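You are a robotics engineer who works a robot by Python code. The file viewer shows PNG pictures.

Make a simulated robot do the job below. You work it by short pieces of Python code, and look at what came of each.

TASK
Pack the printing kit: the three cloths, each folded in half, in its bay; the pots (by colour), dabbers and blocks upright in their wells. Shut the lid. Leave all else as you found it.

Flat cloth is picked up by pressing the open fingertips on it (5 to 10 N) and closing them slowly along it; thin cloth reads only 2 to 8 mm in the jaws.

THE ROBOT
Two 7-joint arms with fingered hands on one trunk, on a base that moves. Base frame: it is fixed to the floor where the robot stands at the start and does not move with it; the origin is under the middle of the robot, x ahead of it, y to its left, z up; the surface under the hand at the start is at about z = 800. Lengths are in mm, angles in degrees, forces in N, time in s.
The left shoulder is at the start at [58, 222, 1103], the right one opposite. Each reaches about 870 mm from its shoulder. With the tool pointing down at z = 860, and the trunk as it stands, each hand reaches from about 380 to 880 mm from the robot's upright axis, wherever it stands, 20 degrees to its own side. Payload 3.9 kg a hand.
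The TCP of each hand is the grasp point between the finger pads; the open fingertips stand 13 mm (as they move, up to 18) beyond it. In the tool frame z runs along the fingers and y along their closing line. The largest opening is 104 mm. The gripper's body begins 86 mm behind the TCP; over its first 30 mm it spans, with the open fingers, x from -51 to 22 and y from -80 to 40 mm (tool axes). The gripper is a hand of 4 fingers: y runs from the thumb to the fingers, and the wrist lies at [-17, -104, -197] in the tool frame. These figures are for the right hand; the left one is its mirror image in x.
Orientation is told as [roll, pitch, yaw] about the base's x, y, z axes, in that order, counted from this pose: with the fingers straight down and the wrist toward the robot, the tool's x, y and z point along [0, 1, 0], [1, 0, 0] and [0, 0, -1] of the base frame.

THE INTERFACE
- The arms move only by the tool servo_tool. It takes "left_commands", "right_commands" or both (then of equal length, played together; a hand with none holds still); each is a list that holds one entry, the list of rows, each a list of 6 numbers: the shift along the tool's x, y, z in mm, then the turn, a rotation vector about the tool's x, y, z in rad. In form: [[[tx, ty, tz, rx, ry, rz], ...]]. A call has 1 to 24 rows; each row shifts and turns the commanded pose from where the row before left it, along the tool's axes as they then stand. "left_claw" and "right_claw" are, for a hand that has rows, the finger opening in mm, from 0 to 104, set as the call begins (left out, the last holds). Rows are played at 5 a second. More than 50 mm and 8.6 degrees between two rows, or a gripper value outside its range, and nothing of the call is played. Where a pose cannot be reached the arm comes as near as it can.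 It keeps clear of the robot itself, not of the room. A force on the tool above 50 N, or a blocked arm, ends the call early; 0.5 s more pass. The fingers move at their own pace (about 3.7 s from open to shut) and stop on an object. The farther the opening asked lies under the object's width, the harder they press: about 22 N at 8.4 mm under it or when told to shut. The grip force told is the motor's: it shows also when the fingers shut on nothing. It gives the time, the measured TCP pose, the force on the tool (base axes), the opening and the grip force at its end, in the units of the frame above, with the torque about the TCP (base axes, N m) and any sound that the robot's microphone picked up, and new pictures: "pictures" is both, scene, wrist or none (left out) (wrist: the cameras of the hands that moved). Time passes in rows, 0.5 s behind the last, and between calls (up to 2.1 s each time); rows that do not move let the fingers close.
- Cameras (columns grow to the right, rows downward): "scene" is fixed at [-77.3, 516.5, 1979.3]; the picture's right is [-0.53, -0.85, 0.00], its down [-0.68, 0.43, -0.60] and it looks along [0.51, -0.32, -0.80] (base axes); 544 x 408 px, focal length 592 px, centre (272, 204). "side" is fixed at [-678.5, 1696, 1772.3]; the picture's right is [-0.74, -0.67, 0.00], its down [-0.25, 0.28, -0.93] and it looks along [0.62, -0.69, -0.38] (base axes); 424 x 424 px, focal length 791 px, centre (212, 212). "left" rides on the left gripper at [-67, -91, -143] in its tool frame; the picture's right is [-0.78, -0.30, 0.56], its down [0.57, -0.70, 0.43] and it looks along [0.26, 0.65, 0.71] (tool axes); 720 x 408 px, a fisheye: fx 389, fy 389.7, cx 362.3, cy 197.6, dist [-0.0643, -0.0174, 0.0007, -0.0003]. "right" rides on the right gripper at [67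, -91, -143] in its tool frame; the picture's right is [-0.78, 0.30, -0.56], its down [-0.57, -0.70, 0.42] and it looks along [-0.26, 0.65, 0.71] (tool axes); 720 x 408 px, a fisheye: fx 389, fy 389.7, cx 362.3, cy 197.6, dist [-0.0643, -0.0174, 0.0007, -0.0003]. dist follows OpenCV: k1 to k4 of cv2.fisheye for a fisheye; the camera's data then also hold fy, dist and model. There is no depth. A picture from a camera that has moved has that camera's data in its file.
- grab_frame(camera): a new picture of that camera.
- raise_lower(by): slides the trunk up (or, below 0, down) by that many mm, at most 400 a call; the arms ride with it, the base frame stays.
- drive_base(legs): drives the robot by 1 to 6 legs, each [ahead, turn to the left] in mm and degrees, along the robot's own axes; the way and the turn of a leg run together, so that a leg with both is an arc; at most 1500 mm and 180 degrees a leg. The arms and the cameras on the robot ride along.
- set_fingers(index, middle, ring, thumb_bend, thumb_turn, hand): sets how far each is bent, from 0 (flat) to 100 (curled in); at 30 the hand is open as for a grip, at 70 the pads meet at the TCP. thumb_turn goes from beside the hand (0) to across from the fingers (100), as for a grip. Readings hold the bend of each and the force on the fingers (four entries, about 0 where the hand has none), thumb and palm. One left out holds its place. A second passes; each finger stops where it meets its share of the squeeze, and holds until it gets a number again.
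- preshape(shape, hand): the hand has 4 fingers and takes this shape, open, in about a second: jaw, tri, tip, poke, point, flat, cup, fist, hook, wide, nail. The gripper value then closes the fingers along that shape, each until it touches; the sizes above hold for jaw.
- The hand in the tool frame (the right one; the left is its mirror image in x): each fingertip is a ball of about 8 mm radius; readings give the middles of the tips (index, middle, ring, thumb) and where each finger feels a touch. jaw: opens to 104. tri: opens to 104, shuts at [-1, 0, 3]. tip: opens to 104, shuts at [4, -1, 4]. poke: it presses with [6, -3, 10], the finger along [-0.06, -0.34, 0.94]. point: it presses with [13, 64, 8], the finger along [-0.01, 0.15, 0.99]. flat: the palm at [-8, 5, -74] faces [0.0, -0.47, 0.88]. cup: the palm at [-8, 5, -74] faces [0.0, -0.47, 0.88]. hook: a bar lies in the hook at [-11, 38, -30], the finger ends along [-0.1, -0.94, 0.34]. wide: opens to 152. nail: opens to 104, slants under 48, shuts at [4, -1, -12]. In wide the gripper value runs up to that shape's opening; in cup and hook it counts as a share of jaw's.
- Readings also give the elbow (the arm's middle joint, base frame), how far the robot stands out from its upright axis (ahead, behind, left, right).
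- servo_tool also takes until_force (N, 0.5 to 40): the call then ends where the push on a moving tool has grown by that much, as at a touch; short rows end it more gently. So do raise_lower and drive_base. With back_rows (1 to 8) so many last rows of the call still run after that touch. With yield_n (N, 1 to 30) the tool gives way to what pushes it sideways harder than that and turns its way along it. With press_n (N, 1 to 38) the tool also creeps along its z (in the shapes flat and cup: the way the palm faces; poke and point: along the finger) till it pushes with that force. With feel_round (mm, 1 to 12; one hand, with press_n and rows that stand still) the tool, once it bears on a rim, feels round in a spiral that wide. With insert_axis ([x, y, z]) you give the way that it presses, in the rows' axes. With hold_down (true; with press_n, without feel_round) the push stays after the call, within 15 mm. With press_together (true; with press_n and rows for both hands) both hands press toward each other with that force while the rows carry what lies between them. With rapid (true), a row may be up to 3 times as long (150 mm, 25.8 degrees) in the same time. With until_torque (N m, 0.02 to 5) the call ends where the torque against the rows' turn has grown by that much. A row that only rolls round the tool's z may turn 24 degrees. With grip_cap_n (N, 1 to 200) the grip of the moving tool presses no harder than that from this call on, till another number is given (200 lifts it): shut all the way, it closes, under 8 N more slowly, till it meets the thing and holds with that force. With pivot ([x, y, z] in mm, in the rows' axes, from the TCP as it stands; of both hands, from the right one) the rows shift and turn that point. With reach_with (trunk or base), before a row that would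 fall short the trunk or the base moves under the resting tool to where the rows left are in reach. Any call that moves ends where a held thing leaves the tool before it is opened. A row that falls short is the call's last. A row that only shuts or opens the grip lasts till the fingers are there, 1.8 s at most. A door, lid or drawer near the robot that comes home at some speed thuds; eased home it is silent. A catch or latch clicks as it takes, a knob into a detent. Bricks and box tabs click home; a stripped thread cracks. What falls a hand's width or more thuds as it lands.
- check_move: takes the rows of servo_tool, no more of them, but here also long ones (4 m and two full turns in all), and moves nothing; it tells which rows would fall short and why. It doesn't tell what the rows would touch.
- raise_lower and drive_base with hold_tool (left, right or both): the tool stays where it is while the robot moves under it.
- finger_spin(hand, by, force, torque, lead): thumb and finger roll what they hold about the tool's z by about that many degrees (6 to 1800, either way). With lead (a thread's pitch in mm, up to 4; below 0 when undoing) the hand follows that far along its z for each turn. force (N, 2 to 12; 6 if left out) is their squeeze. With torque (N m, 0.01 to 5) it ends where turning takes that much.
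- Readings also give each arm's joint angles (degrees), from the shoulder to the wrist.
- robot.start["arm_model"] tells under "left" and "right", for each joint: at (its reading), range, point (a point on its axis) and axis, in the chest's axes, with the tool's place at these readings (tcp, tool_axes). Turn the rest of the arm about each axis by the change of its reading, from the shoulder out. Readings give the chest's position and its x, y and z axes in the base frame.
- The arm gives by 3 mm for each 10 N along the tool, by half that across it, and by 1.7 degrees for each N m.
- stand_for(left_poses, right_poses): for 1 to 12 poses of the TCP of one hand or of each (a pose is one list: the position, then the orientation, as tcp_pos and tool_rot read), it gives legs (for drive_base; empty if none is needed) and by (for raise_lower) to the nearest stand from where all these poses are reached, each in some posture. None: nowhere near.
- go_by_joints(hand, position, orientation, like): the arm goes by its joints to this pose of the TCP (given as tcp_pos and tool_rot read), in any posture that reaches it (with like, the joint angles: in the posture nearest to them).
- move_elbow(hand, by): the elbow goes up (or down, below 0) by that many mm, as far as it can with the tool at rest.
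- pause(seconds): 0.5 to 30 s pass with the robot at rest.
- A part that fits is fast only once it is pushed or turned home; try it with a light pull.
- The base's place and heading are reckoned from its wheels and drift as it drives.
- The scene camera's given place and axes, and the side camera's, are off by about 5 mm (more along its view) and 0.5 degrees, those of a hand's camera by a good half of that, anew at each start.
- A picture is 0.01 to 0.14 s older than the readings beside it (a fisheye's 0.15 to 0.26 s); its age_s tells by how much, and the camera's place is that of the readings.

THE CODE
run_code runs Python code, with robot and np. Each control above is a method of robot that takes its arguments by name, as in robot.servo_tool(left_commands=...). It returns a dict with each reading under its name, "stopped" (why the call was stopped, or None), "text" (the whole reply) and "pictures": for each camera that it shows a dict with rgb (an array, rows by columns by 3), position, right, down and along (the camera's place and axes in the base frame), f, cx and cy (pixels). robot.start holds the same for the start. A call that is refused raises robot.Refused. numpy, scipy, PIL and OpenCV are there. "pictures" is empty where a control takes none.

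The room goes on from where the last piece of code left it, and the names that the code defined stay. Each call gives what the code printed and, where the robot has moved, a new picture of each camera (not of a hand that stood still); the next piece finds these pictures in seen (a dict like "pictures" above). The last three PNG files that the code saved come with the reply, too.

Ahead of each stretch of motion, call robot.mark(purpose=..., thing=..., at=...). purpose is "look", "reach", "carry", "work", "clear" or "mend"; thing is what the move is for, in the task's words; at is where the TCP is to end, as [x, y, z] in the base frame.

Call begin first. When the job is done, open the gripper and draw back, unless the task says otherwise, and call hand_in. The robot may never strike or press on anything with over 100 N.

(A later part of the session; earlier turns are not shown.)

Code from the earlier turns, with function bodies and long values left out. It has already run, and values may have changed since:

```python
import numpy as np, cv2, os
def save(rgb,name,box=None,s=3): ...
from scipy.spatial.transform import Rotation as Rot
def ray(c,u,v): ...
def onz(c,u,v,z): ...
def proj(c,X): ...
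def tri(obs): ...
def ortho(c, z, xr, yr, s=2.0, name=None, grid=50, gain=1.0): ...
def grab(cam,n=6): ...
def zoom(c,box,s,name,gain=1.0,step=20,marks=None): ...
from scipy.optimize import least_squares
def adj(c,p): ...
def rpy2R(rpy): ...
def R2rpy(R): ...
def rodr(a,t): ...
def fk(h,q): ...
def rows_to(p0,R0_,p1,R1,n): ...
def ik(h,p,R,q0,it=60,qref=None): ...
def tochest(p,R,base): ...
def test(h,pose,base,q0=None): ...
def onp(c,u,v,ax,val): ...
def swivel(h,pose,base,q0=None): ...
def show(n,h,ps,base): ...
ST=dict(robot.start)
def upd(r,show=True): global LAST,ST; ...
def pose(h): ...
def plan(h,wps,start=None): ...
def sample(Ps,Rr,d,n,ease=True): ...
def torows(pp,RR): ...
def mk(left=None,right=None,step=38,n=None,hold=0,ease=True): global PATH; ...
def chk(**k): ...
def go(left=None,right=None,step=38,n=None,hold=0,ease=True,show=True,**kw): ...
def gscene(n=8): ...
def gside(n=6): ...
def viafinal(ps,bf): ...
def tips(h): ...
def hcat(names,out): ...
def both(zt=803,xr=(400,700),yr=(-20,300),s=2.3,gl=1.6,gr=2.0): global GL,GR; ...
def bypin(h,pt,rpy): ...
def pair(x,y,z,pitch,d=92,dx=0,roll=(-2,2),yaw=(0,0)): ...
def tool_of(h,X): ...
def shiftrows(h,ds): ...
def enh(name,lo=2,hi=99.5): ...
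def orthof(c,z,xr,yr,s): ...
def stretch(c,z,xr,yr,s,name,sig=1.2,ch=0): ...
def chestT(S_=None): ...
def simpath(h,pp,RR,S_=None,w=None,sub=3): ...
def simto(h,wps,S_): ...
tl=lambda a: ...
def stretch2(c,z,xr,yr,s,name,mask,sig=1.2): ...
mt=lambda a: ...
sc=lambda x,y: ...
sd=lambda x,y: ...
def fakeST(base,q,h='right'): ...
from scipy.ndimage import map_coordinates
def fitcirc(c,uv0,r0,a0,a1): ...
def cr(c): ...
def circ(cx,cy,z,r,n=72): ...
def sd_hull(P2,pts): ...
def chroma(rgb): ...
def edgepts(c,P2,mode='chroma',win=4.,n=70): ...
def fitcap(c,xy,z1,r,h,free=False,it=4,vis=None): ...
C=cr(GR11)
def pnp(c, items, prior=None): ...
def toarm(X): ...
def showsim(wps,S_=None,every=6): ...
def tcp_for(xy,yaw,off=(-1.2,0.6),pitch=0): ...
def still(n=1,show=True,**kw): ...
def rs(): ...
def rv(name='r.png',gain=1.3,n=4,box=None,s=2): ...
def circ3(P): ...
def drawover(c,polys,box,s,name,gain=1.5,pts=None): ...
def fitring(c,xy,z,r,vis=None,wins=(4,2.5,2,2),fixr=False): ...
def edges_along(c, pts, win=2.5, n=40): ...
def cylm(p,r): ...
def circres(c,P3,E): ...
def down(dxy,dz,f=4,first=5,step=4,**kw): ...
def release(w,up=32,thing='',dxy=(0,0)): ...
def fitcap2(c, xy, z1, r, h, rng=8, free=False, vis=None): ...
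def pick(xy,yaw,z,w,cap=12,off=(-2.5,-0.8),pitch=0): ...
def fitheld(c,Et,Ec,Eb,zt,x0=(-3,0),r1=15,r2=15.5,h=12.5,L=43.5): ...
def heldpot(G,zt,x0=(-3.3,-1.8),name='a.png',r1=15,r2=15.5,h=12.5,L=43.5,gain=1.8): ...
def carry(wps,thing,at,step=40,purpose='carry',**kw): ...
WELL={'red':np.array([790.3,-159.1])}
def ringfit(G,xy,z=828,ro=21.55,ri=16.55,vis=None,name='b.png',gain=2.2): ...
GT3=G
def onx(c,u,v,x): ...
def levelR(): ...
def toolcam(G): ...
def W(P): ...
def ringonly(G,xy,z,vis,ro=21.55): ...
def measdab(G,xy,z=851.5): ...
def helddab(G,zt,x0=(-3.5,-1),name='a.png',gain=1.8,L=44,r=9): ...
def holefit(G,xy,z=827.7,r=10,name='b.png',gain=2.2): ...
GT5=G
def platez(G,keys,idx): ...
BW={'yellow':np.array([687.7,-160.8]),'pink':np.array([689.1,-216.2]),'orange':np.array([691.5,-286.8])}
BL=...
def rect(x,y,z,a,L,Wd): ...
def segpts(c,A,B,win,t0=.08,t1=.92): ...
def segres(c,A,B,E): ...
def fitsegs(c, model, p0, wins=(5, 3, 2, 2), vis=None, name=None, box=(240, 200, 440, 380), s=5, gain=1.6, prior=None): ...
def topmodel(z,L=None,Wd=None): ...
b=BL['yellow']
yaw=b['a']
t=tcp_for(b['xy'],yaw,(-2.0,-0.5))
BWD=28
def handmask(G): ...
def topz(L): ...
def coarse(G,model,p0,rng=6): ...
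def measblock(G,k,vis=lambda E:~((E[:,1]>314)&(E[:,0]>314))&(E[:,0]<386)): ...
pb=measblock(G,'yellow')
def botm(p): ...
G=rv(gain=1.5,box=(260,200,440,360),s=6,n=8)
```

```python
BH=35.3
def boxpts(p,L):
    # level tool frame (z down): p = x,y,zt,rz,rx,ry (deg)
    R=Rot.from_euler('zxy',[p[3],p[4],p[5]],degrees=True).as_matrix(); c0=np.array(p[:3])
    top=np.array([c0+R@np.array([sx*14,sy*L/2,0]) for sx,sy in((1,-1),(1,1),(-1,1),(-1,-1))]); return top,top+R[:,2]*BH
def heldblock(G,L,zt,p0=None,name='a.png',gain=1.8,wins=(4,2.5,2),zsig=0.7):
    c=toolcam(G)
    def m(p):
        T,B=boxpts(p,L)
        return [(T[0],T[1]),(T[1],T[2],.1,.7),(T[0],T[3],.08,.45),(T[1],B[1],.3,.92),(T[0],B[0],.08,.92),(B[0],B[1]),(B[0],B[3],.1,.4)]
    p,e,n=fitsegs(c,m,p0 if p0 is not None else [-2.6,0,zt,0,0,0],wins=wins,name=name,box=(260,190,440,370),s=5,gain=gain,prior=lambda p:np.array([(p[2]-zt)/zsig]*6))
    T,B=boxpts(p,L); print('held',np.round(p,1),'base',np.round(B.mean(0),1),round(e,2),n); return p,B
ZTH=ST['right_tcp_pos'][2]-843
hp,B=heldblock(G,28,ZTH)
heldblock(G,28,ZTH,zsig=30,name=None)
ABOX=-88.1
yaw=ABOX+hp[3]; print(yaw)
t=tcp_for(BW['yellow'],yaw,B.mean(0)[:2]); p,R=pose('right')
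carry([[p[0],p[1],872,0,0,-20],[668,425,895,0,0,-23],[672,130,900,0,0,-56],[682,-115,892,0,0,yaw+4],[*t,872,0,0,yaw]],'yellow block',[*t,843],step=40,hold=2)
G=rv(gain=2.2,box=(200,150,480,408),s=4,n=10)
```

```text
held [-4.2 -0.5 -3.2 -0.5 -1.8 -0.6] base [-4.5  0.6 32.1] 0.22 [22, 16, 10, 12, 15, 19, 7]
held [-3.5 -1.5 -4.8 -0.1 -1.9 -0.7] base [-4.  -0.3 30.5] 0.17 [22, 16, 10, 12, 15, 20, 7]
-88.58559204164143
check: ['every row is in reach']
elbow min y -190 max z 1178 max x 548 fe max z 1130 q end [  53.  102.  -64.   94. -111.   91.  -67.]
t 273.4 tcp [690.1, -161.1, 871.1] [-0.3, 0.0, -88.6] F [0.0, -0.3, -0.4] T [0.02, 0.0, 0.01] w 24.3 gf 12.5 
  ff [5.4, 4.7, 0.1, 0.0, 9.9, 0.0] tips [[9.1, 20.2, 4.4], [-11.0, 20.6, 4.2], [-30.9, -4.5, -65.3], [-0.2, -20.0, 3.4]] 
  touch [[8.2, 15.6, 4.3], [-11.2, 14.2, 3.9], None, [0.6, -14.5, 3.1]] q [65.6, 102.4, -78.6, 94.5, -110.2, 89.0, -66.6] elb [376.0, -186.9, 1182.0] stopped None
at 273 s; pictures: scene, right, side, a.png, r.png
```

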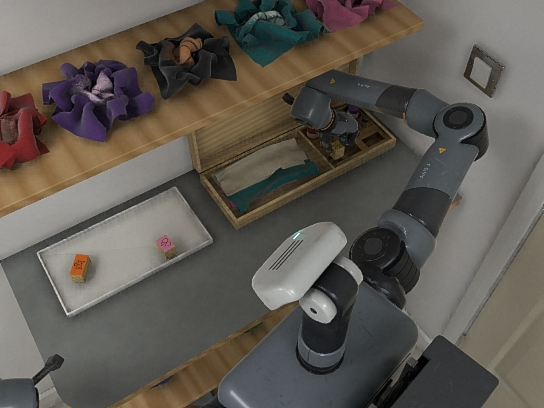

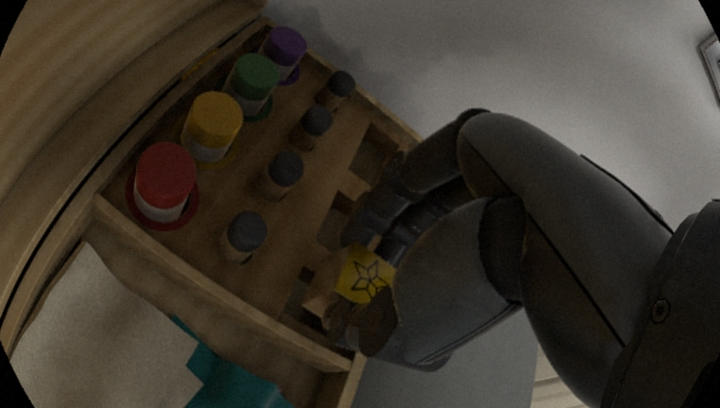

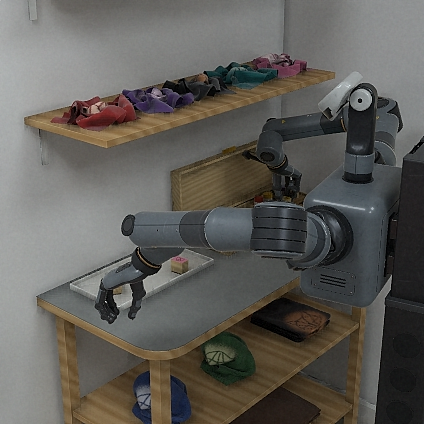

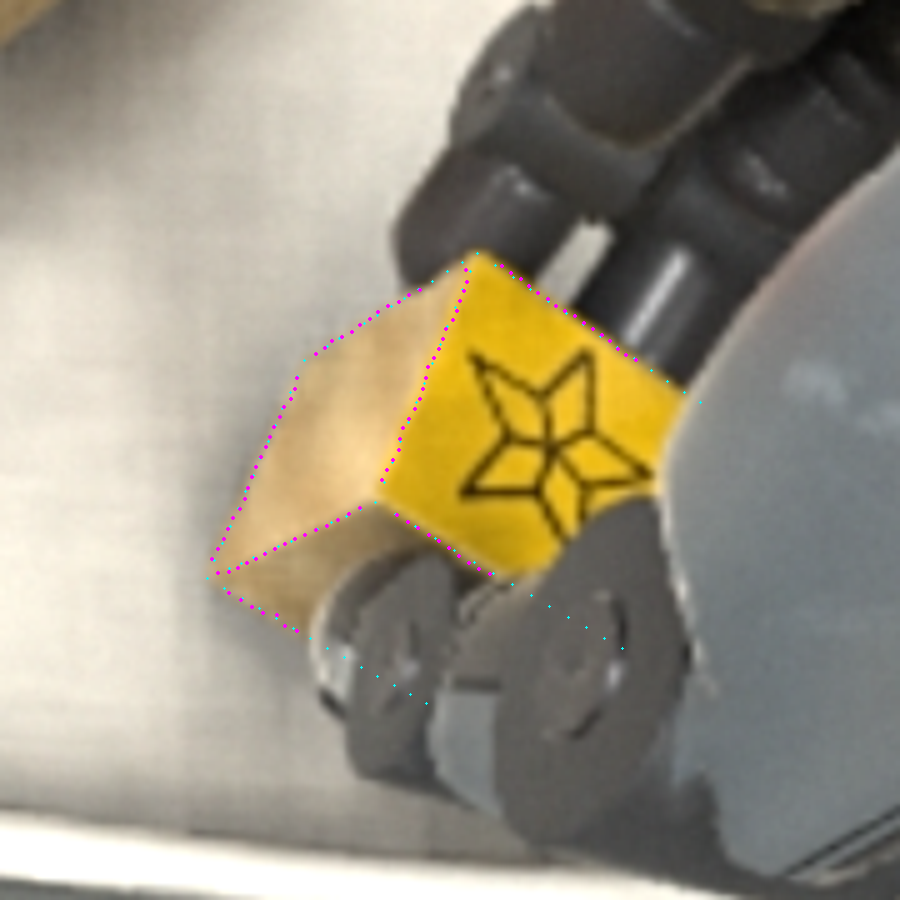

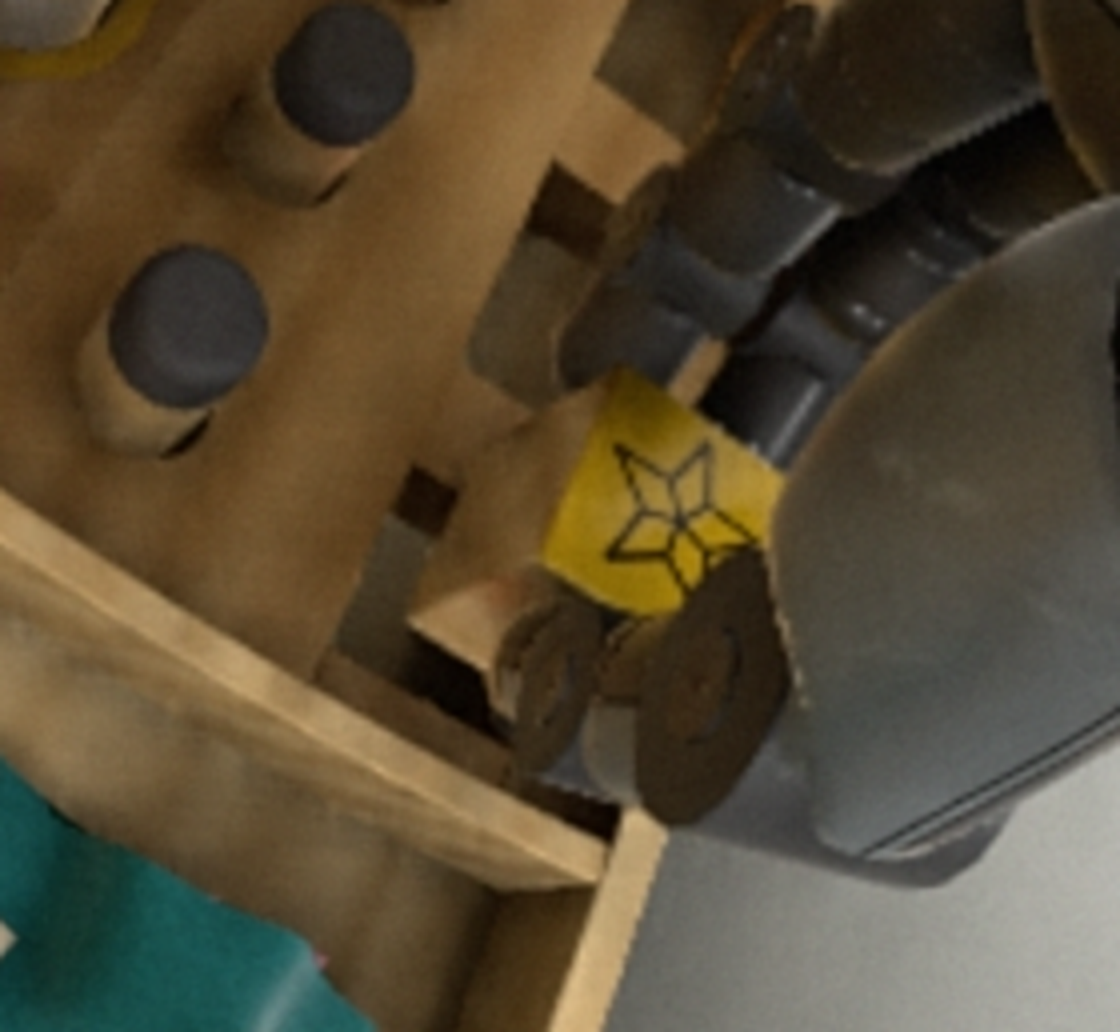

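```python
GB1=G; STB1=dict(ST)
hp,B=heldblock(G,28,ZTH-0.4,p0=hp,wins=(2.5,2),gain=2.6)
def ringz(G,keys,idx,side):
    out=[]
    for z in (825,830):
        P=[]
        for k in keys:
            c0=np.r_[WELL[k],z]; cc_=proj(G,c0); ax=proj(G,c0+[0,0,20])-cc_; ax/=np.linalg.norm(ax)
            P.append(ringonly(G,WELL[k],z,lambda E:((E-cc_)@ax)<-2))
        out.append(np.linalg.norm(P[0]-P[-1])/(idx[-1]-idx[0]))
    z=825+5*(out[0]-45.75)/(out[0]-out[1]); print(keys,'spacing',np.round(out,2),'plate z',round(z,1)); return z
ringz(G,['red','green'],[0,2],0); ringz(G,['red','purple'],[0,3],0)
def wellP(x,y,a,z,u0,u1):
    R=rpy2R([0,0,a]); c0=np.array([x,y,z]); return [c0+R@np.array([sx*15.05,u,0]) for sx,u in((1,u0),(1,u1),(-1,u1),(-1,u0))]
for z in (826,828,830):
    def m(p):
        Y=wellP(*p[:3],z,p[3],15); P=wellP(*p[:3],z,p[4],p[5]); O=wellP(*p[:3],z,p[6],p[7])
        return [(Y[0],Y[1]),(Y[0],Y[3],.08,.7),(Y[1],Y[2],.04,.25),(P[0],P[1]),(P[0],P[3],.05,.3),(P[1],P[2],.05,.35),(O[0],O[1]),(O[0],O[3],.05,.5),(O[1],O[2],.05,.6)]
    u,v=proj(G,np.r_[BW['yellow'],828]); xy=onz(G,u,v,z)[:2]
    p,e,n=fitsegs(G,m,[*xy,-88.1,-15,34.3,76.5,97.8,154],wins=(4,2.5,2),name='b.png' if z==828 else None,box=(260,100,440,360),s=4,gain=2.6); print(z,np.round(p,1),round(e,2),n)
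print('base',W([B.mean(0)]),'block yaw',ST['right_tool_rot'][2]-hp[3])
```

```text
held [-3.8 -0.2 -3.6 -0.3 -1.7 -0.6] base [-4.2  0.9 31.7] 0.29 [22, 16, 10, 12, 15, 20, 7]
['red', 'green'] spacing [46.6 47.9] plate z 821.9
['red', 'purple'] spacing [46.4 45.8] plate z 830.5
826 [ 688.7 -160.8  -87.9  -16.1   33.7   77.    98.1  155.9] 0.15 [21, 16, 5, 23, 5, 6, 21, 9, 9]
828 [ 689.3 -159.7  -87.9  -15.8   33.5   76.3   97.2  154.4] 0.14 [21, 16, 5, 23, 6, 6, 21, 9, 10]
830 [ 689.8 -158.6  -87.9  -15.4   33.3   75.6   96.3  152.9] 0.15 [21, 16, 5, 23, 6, 6, 21, 9, 10]
base [[ 685.9 -162.1  839.4]] block yaw -88.31110088335055
at 273 s; pictures: a.png, b.png
```

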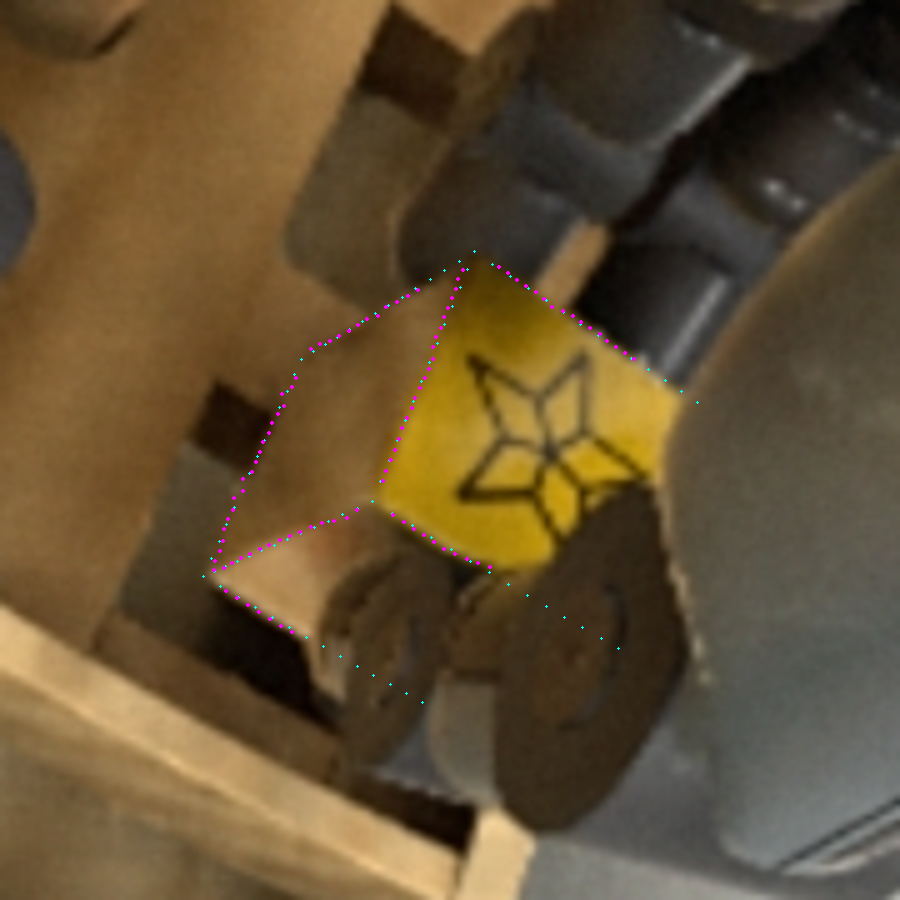

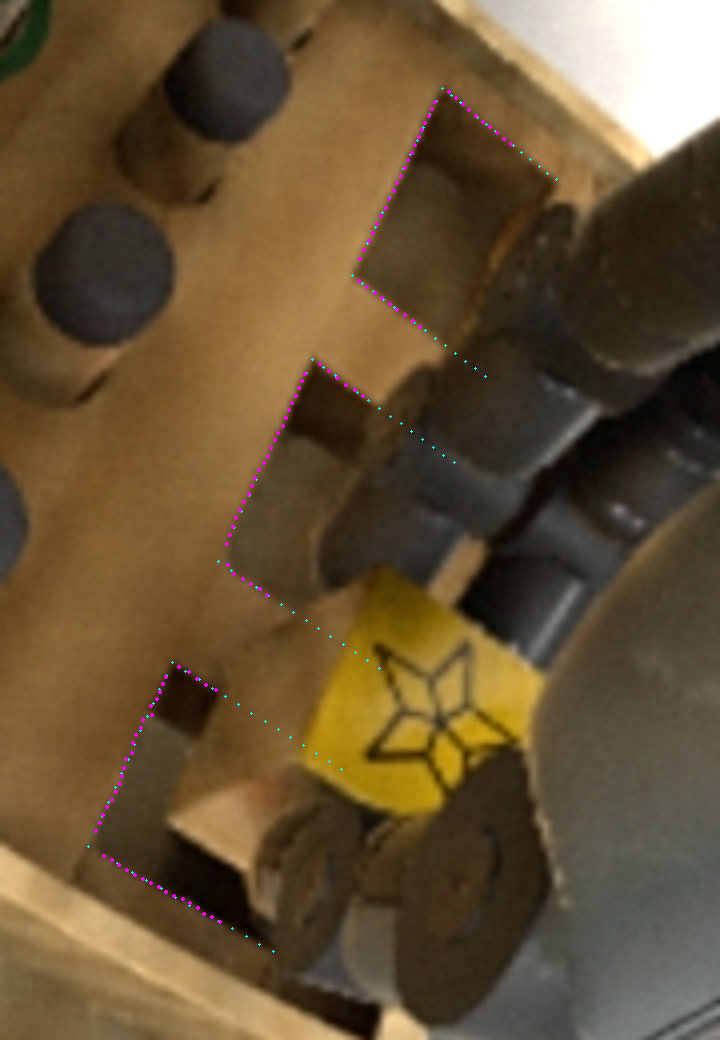

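```python
down((3.5,3.0),32,f=4,first=4); rs()
G=rv(gain=2.6,box=(240,200,440,390),s=5,n=10)
```

```text
t 275.0 tcp [693.9, -157.8, 857.1] [-0.2, 0.0, -88.6] F [-0.2, -0.8, 0.5] T [0.1, -0.02, 0.03] w 24.3 gf 11.7 
  ff [5.4, 4.9, 0.0, 0.0, 10.1, 0.1] tips [[9.1, 20.2, 4.4], [-11.0, 20.6, 4.2], [-30.9, -4.5, -65.3], [-0.2, -20.0, 3.4]] 
  touch [[8.9, 14.9, 4.1], [-11.3, 14.7, 4.3], None, [-0.3, -14.4, 3.1]] q [64.6, 100.5, -78.9, 93.4, -110.8, 88.0, -65.4] elb [384.0, -184.8, 1176.1] stopped stopped in row 6 (right hand): the force on the tool changed by as much as was asked; the commanded pose now lies on the row's line, as far along as the tool got
  >> stopped in row 6 (right hand): the force on the tool changed by as much as was asked; the commanded pose now lies on the row's line, as far along as the tool got
at 275 s; pictures: scene, right, side, r.png
```

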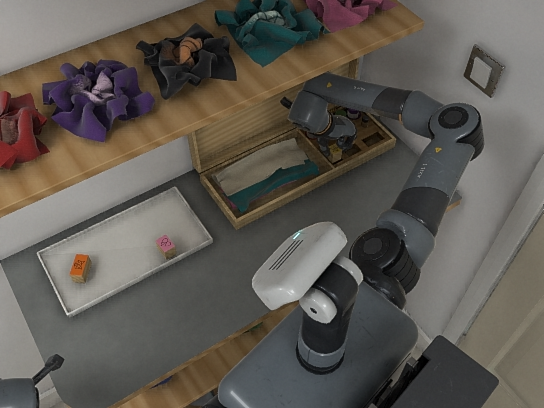

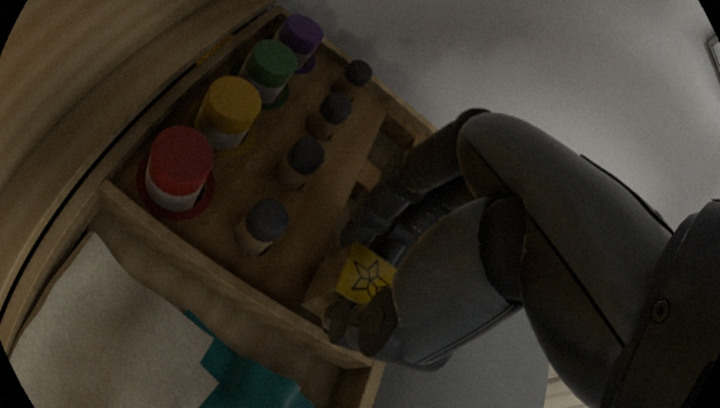

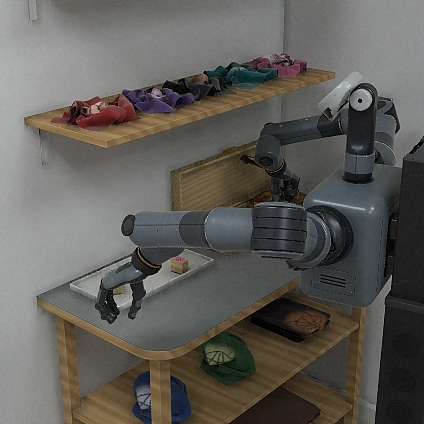

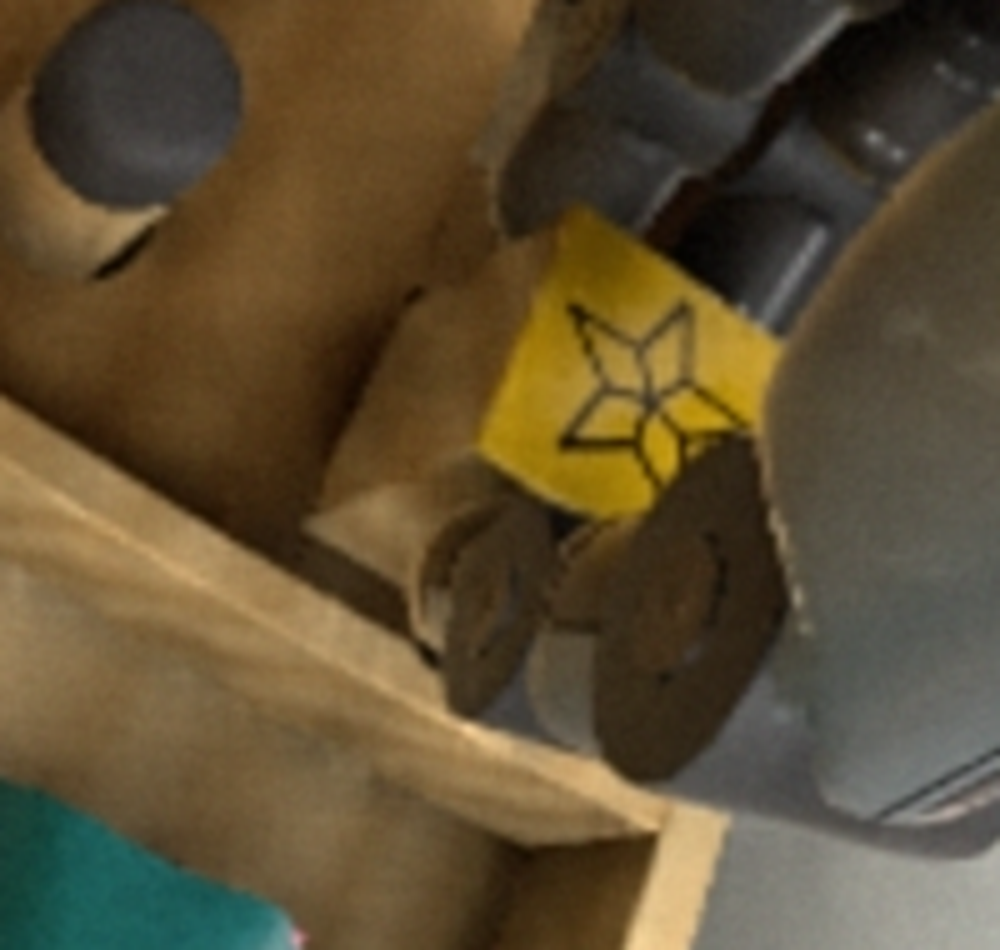

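```python
GB2=G; STB2=dict(ST)
hp2,B2=heldblock(G,28,ZTH-0.4,p0=hp,wins=(2,1.5),gain=2.8,name=None)
print('base',W([B2.mean(0)]))
# triangulate the orange well's corners between the two views, and the plate
def m2(p,z):
    P=wellP(*p[:3],z,33.5,76.3); O=wellP(*p[:3],z,p[3],p[4])
    return [(P[0],P[1],.5,.92),(P[1],P[2],.05,.3),(O[0],O[1]),(O[0],O[3],.05,.35),(O[1],O[2],.05,.5)]
for z in (824,826,828):
    u,v=proj(G,np.r_[689.3,-159.7,828]); xy=onz(G,u,v,z)[:2]
    p,e,n=fitsegs(G,lambda p:m2(p,z),[*xy,-87.9,97.2,154.4],wins=(4,2.5,2),name='b.png' if z==826 else None,box=(280,90,440,350),s=4,gain=2.8); print(z,np.round(p,1),round(e,2),n)
zoom(G,(290,245,350,335),11,'c.png',gain=3.5,step=0)
```

```text
held [-3.8 -0.2 -3.6  0.1 -1.6 -0.4] base [-4.1  0.8 31.7] 0.2 [22, 16, 10, 12, 15, 20, 7]
base [[ 689.9 -158.7  825.4]]
824 [ 688.4 -163.9  -88.2   97.7  156.8] 0.06 [11, 5, 21, 6, 8]
826 [ 689.  -161.9  -88.2   97.4  155.8] 0.07 [11, 5, 21, 6, 8]
828 [ 689.6 -159.9  -88.2   97.2  154.9] 0.08 [11, 5, 21, 6, 8]
at 275 s; pictures: b.png, c.png
```

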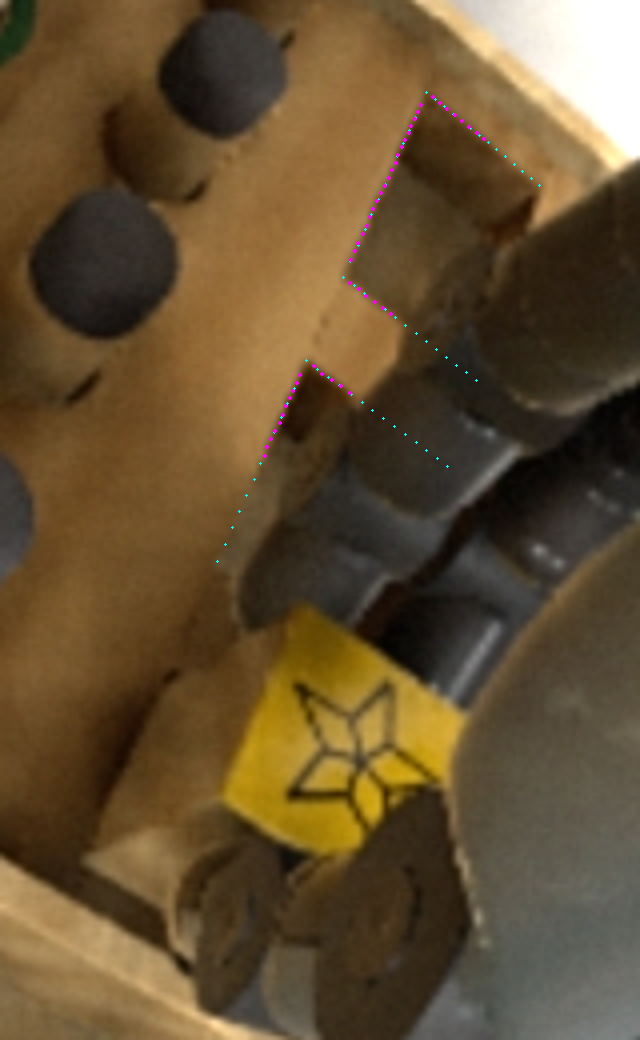

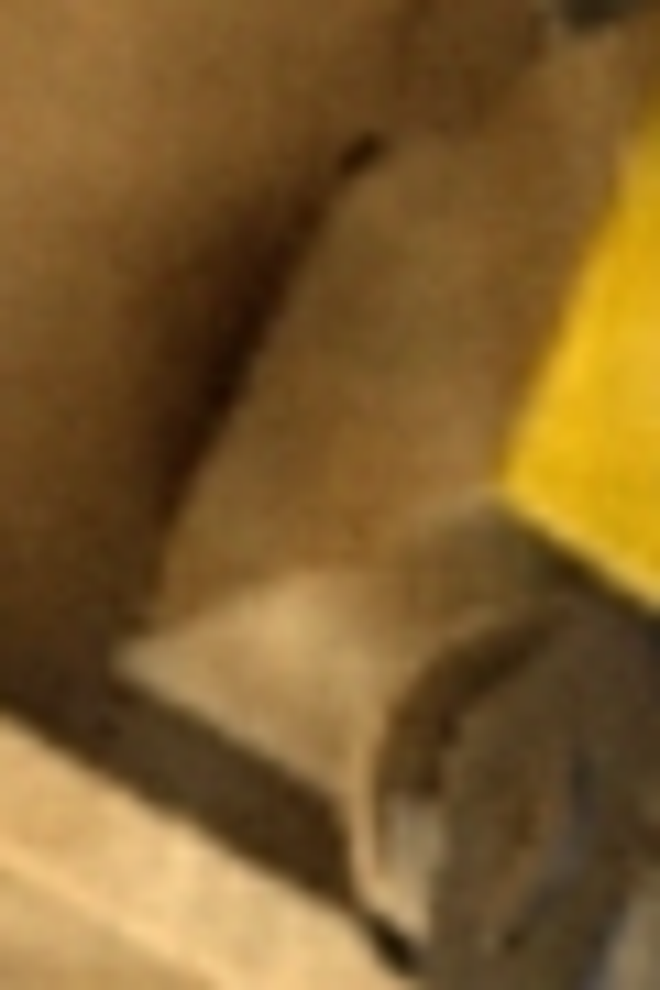

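```python
down((-0.9,-1.9),18,f=4,first=-0.5,step=3); rs()
G=rv(gain=2.6,box=(240,200,440,390),s=5,n=10)
```

```text
t 276.2 tcp [692.8, -159.3, 856.3] [-0.2, 0.0, -88.6] F [-0.1, -0.4, 0.2] T [0.05, -0.04, 0.03] w 24.1 gf 12.2 
  ff [5.4, 4.8, 0.0, 0.1, 10.2, 0.0] tips [[9.1, 20.2, 4.4], [-11.0, 20.6, 4.2], [-30.9, -4.5, -65.3], [-0.2, -20.0, 3.4]] 
  touch [[9.3, 14.6, 4.0], [-11.4, 14.4, 4.2], None, [-0.3, -13.9, 2.4]] q [64.3, 100.8, -78.8, 93.5, -110.8, 87.8, -65.5] elb [382.0, -186.0, 1176.9] stopped stopped in row 4 (right hand): the force on the tool changed by as much as was asked; the commanded pose now lies on the row's line, as far along as the tool got
  >> stopped in row 4 (right hand): the force on the tool changed by as much as was asked; the commanded pose now lies on the row's line, as far along as the tool got
at 276 s; pictures: scene, side, r.png
```

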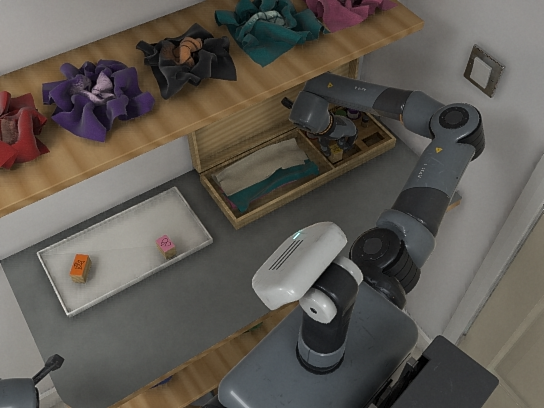

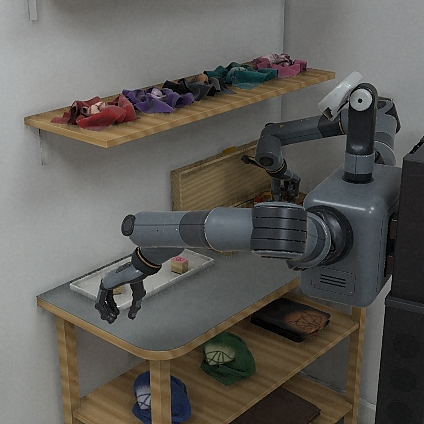

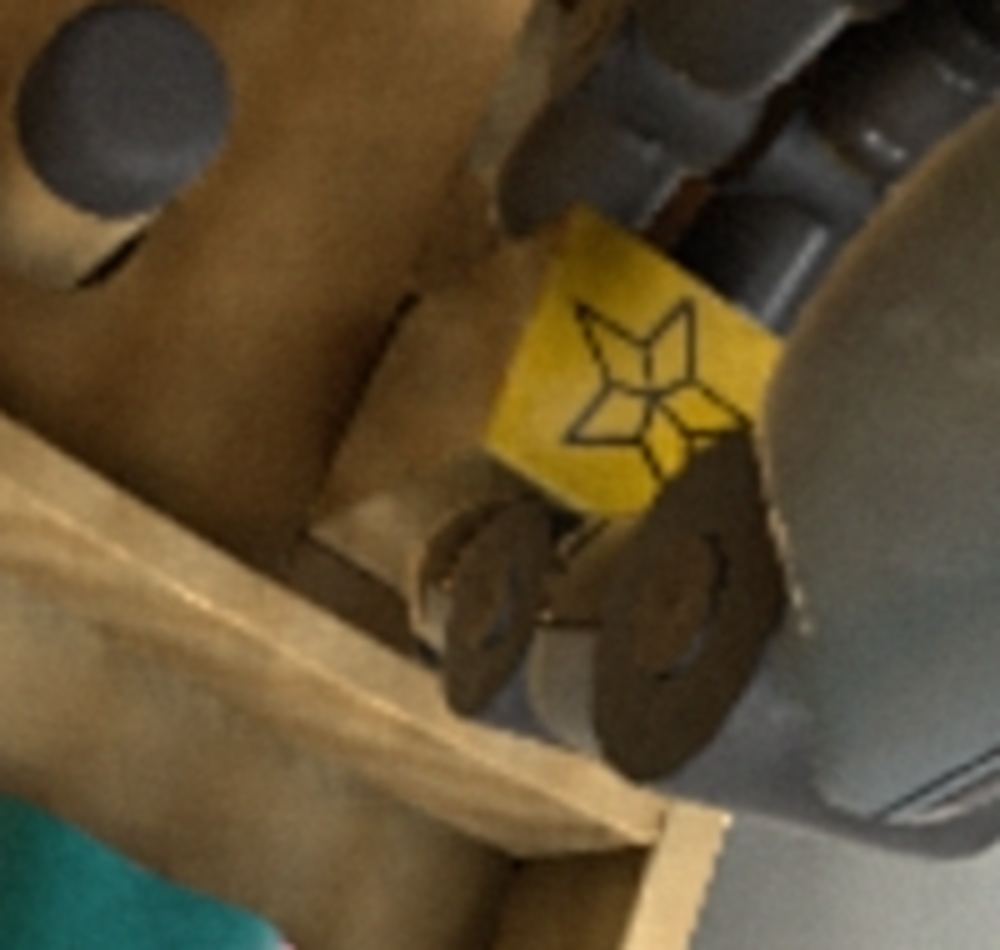

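```python
G=cr(grab('right',25)); GB3=G
hp3,B3=heldblock(G,28,ZTH-0.4,p0=hp,wins=(2,1.5),gain=2.8,name=None)
print('base',W([B3.mean(0)]), W(B3))
zoom(G,(290,245,350,335),11,'c.png',gain=3.5,step=0)
zb=W([B3.mean(0)])[0][2]
ortho(G,zb,(660,720),(-195,-130),14,'a.png',grid=5,gain=3.5)
ortho(GB1,zb,(660,720),(-195,-130),14,'b.png',grid=5,gain=3)
for z in (824,826,828):
    u,v=proj(G,np.r_[689.3,-159.7,828]); xy=onz(G,u,v,z)[:2]
    p,e,n=fitsegs(G,lambda p:m2(p,z),[*xy,-87.9,97.2,154.4],wins=(4,2.5,2)); print(z,np.round(p,1),round(e,2),n)
```

```text
held [-4.1  0.4 -3.6 -0.1 -0.4 -0.4] base [-4.4  0.6 31.7] 0.19 [22, 16, 10, 12, 15, 19, 7]
base [[ 688.4 -160.1  824.6]] [[ 702.1 -145.7  824.4]
 [ 702.8 -173.7  824.6]
 [ 674.8 -174.4  824.8]
 [ 674.1 -146.4  824.6]]
824 [ 687.9 -163.7  -88.1   98.1  156.9] 0.11 [11, 5, 21, 6, 8]
826 [ 688.4 -161.7  -88.1   97.9  156. ] 0.11 [11, 5, 21, 6, 8]
828 [ 689.  -159.8  -88.1   97.6  155.1] 0.08 [11, 5, 21, 6, 8]
at 276 s; pictures: c.png, a.png, b.png
```

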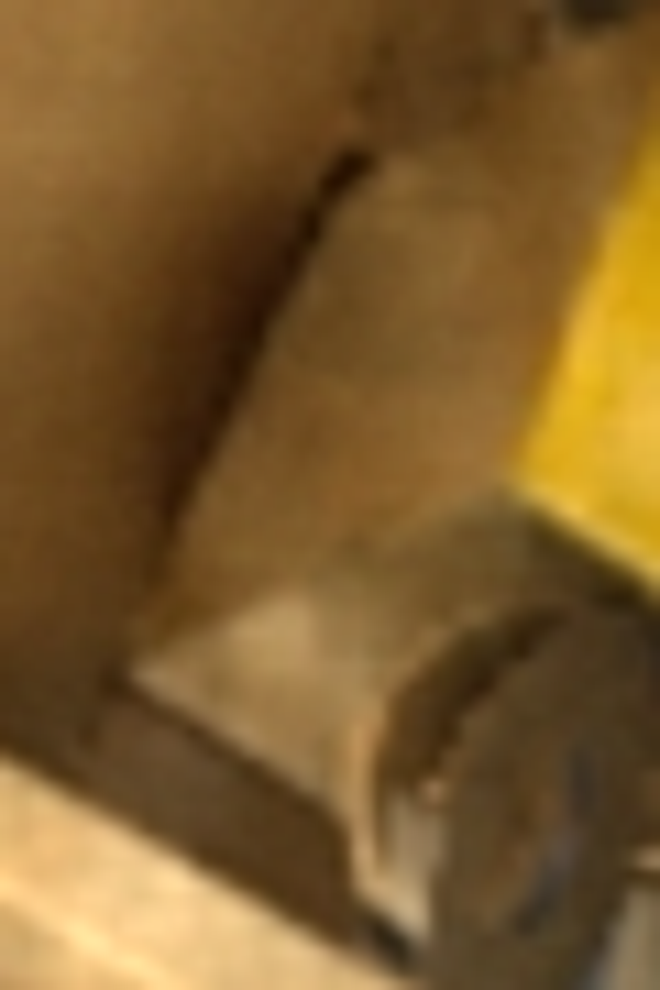

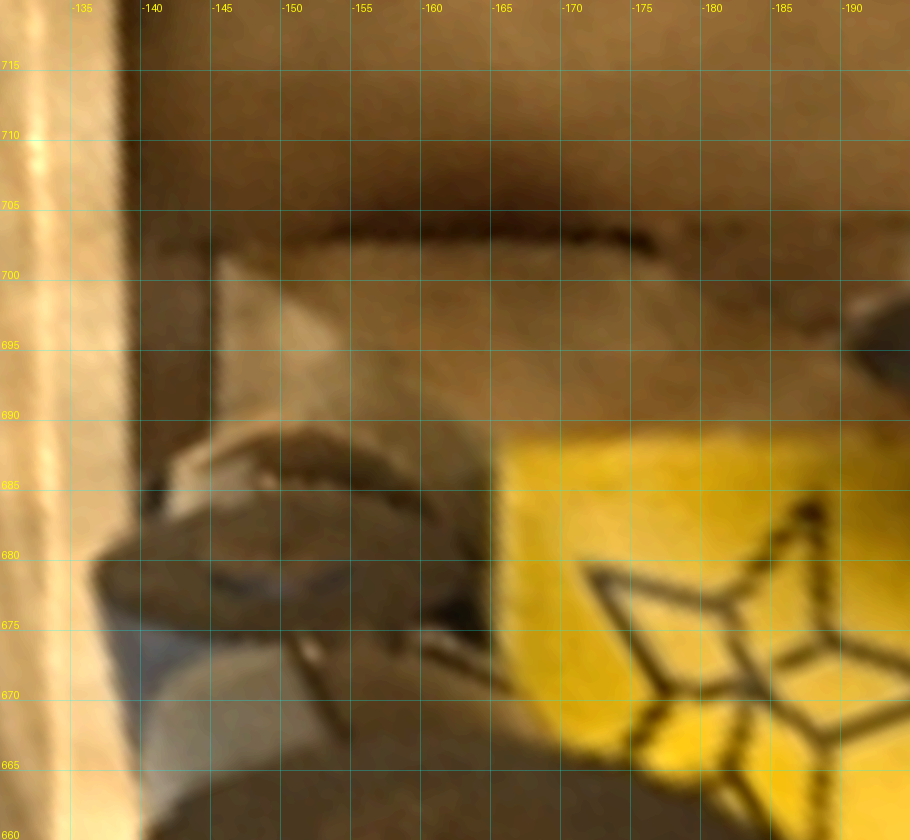

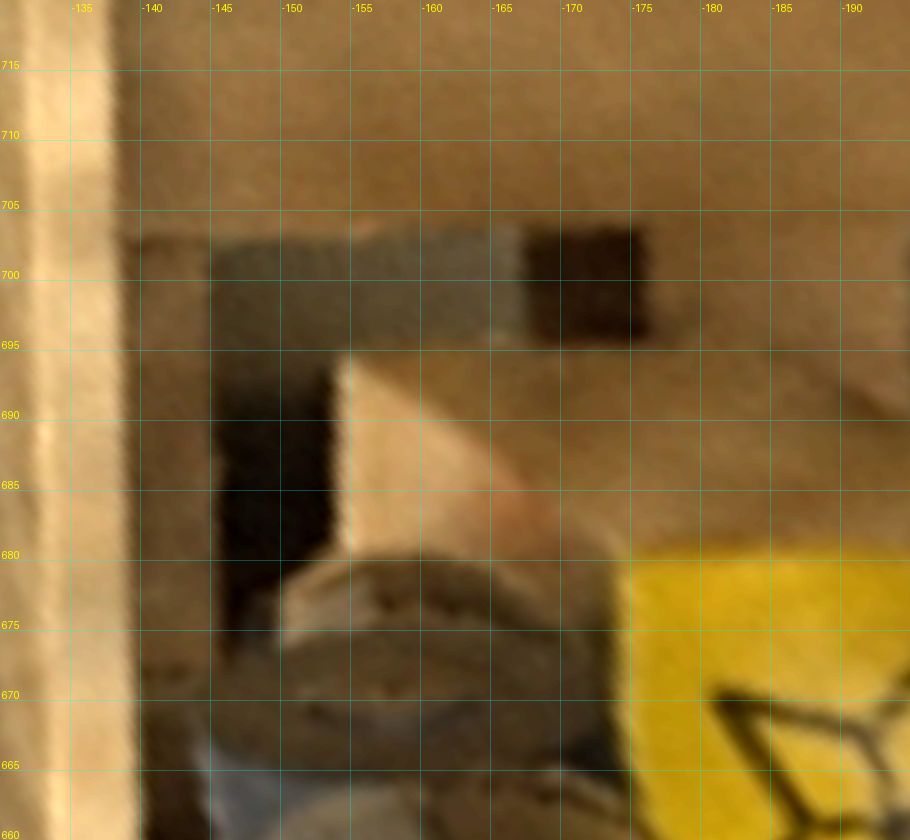

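```python
rows=shiftrows('right',[[0,-0.5,1.8],[-0.2,-0.8,0],[0,0,-3],[0,0,-3],[0,0,-3],[0,0,-3],[0,0,-3],[0,0,-3]])
upd(robot.servo_tool(right_commands=[rows],until_force=4),False); rs()
G=rv(gain=2.6,box=(240,200,440,390),s=5,n=10)
```

```text
t 278.0 tcp [692.4, -160.8, 853.4] [-0.2, 0.0, -88.6] F [-0.3, -0.8, 1.1] T [0.07, -0.05, 0.04] w 24.1 gf 11.6 
  ff [5.7, 4.6, 0.0, 0.0, 10.4, 0.1] tips [[9.1, 20.2, 4.4], [-11.0, 20.6, 4.2], [-30.9, -4.5, -65.3], [-0.2, -20.0, 3.4]] 
  touch [[9.5, 15.3, 3.9], [-11.0, 14.5, 4.2], None, [0.3, -14.0, 3.1]] q [63.8, 100.7, -78.8, 93.5, -110.9, 87.3, -65.3] elb [382.0, -186.1, 1175.9] stopped stopped in row 6 (right hand): the force on the tool changed by as much as was asked; the commanded pose now lies on the row's line, as far along as the tool got
  >> stopped in row 6 (right hand): the force on the tool changed by as much as was asked; the commanded pose now lies on the row's line, as far along as the tool got
at 278 s; pictures: scene, side, r.png
```

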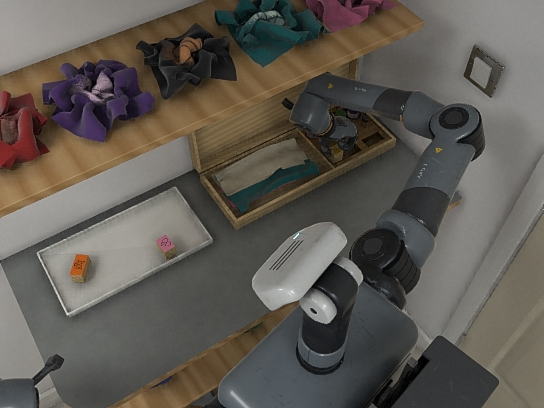

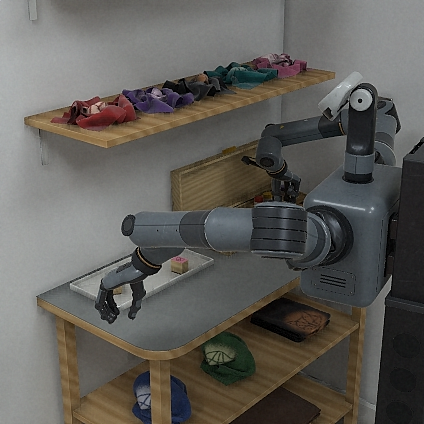

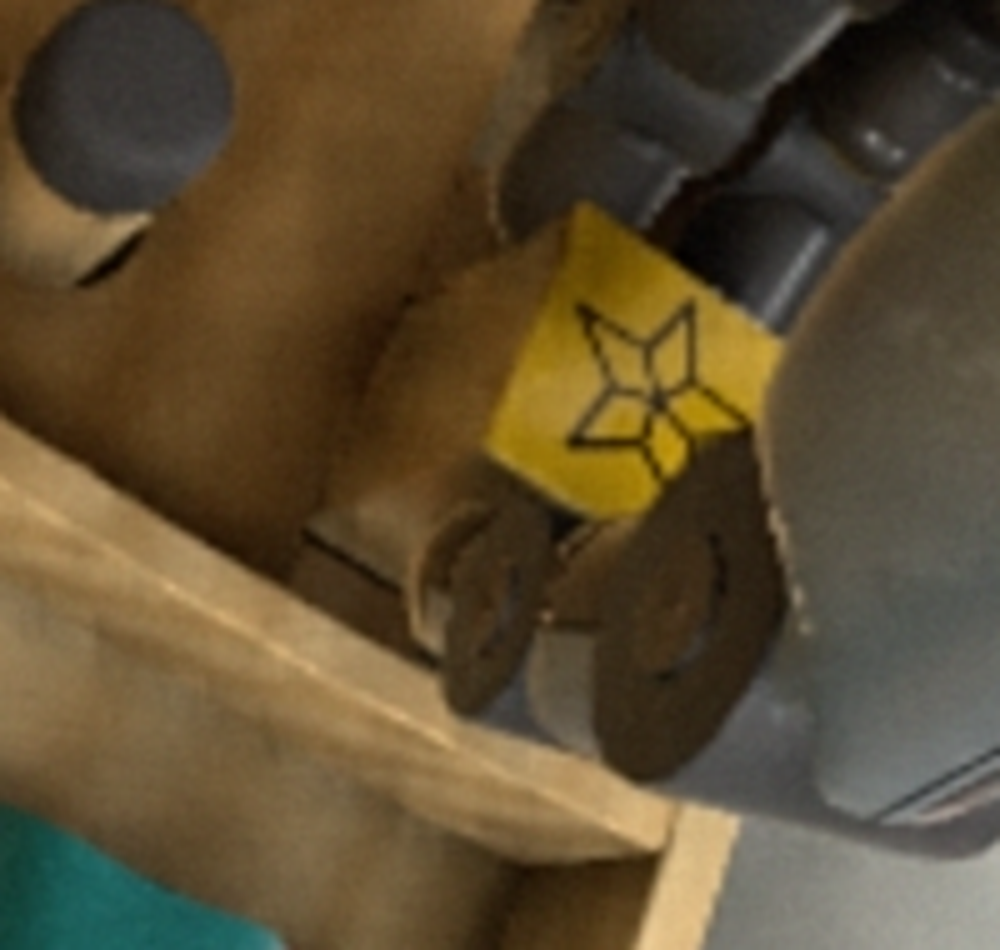

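```python
G=cr(grab('right',25)); GB4=G
hp4,B4=heldblock(G,28,ZTH-0.4,p0=hp3,wins=(2,1.5),gain=2.8,name=None)
print('base',W([B4.mean(0)]), W(B4))
zoom(G,(290,245,350,335),11,'c.png',gain=3.5,step=0)
zb=W([B4.mean(0)])[0][2]
ortho(G,zb,(660,720),(-195,-130),14,'a.png',grid=5,gain=3.5)
for z in (822,824,826,828):
    u,v=proj(G,np.r_[689.3,-159.7,828]); xy=onz(G,u,v,z)[:2]
    p,e,n=fitsegs(G,lambda p:m2(p,z),[*xy,-87.9,97.2,154.4],wins=(4,2.5,2)); print(z,np.round(p,1),round(e,2),n)
```

```text
held [-4.6  0.4 -3.6  0.4 -1.1  0.3] base [-4.4  1.1 31.7] 0.23 [22, 16, 10, 12, 16, 19, 7]
base [[ 688.  -162.   821.7]] [[ 701.8 -147.8  821.5]
 [ 702.2 -175.8  822.1]
 [ 674.2 -176.2  821.9]
 [ 673.8 -148.2  821.4]]
822 [ 687.1 -165.8  -88.1   98.2  157.8] 0.06 [11, 5, 21, 6, 8]
824 [ 687.7 -163.8  -88.1   98.   156.9] 0.05 [11, 5, 21, 6, 8]
826 [ 688.3 -161.9  -88.1   97.7  156. ] 0.06 [11, 5, 21, 6, 8]
828 [ 688.9 -159.9  -88.1   97.5  155. ] 0.06 [11, 5, 21, 6, 8]
at 278 s; pictures: c.png, a.png
```

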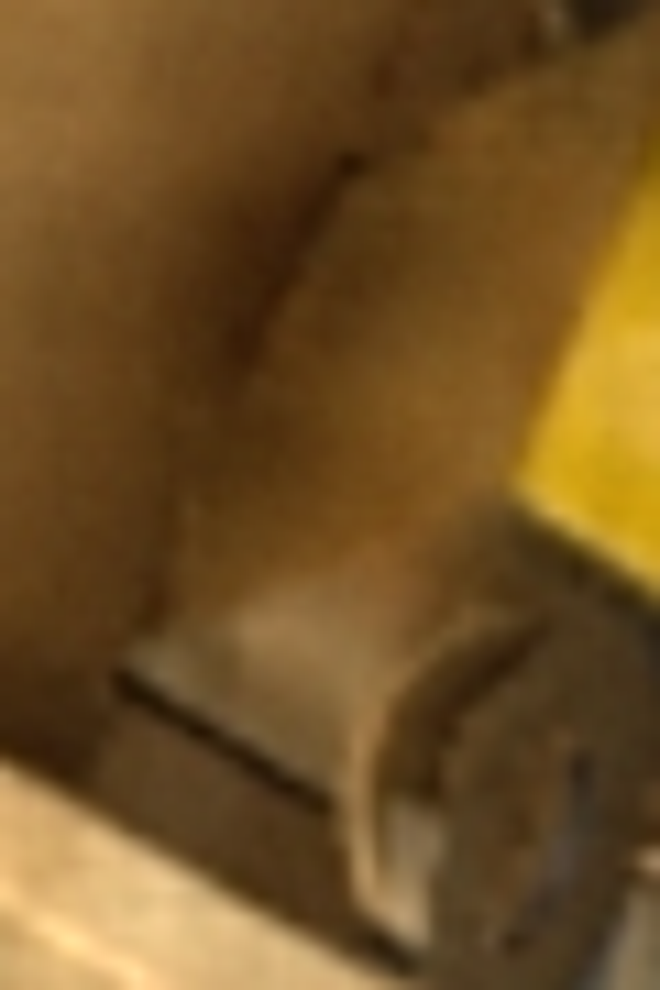

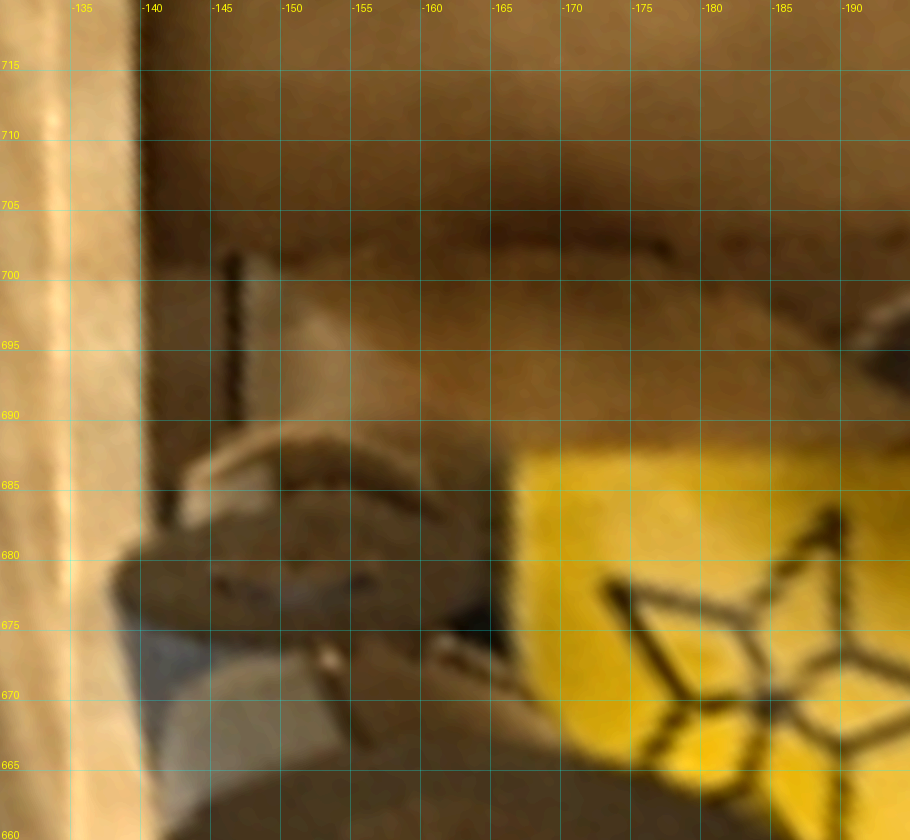

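```python
rows=shiftrows('right',[[-0.5,0,1.5],[-0.8,0,0],[0,0,-3],[0,0,-3],[0,0,-3],[0,0,-3],[0,0,-3],[0,0,-2]])
rows[0][5]=-np.radians(0.9)
upd(robot.servo_tool(right_commands=[rows],until_force=4),False); rs()
G=rv(gain=2.6,box=(240,200,440,390),s=5,n=10)
```

```text
t 279.5 tcp [691.6, -161.1, 852.9] [-0.2, 0.0, -88.2] F [0.2, -0.6, 0.9] T [0.06, 0.0, 0.02] w 23.6 gf 12.0 
  ff [5.7, 5.4, 0.1, 0.0, 10.9, 0.0] tips [[9.1, 20.2, 4.4], [-11.3, 20.1, 4.6], [-30.9, -4.5, -65.3], [-1.4, -18.9, 1.9]] 
  touch [[8.6, 15.4, 2.9], [-10.9, 15.4, 4.3], None, [-1.3, -13.3, 3.5]] q [63.6, 101.0, -78.7, 93.8, -111.0, 87.0, -65.6] elb [381.0, -186.0, 1176.0] stopped stopped in row 5 (right hand): the force on the tool changed by as much as was asked; the commanded pose now lies on the row's line, as far along as the tool got
  >> stopped in row 5 (right hand): the force on the tool changed by as much as was asked; the commanded pose now lies on the row's line, as far along as the tool got
at 279 s; pictures: scene, side, r.png
```

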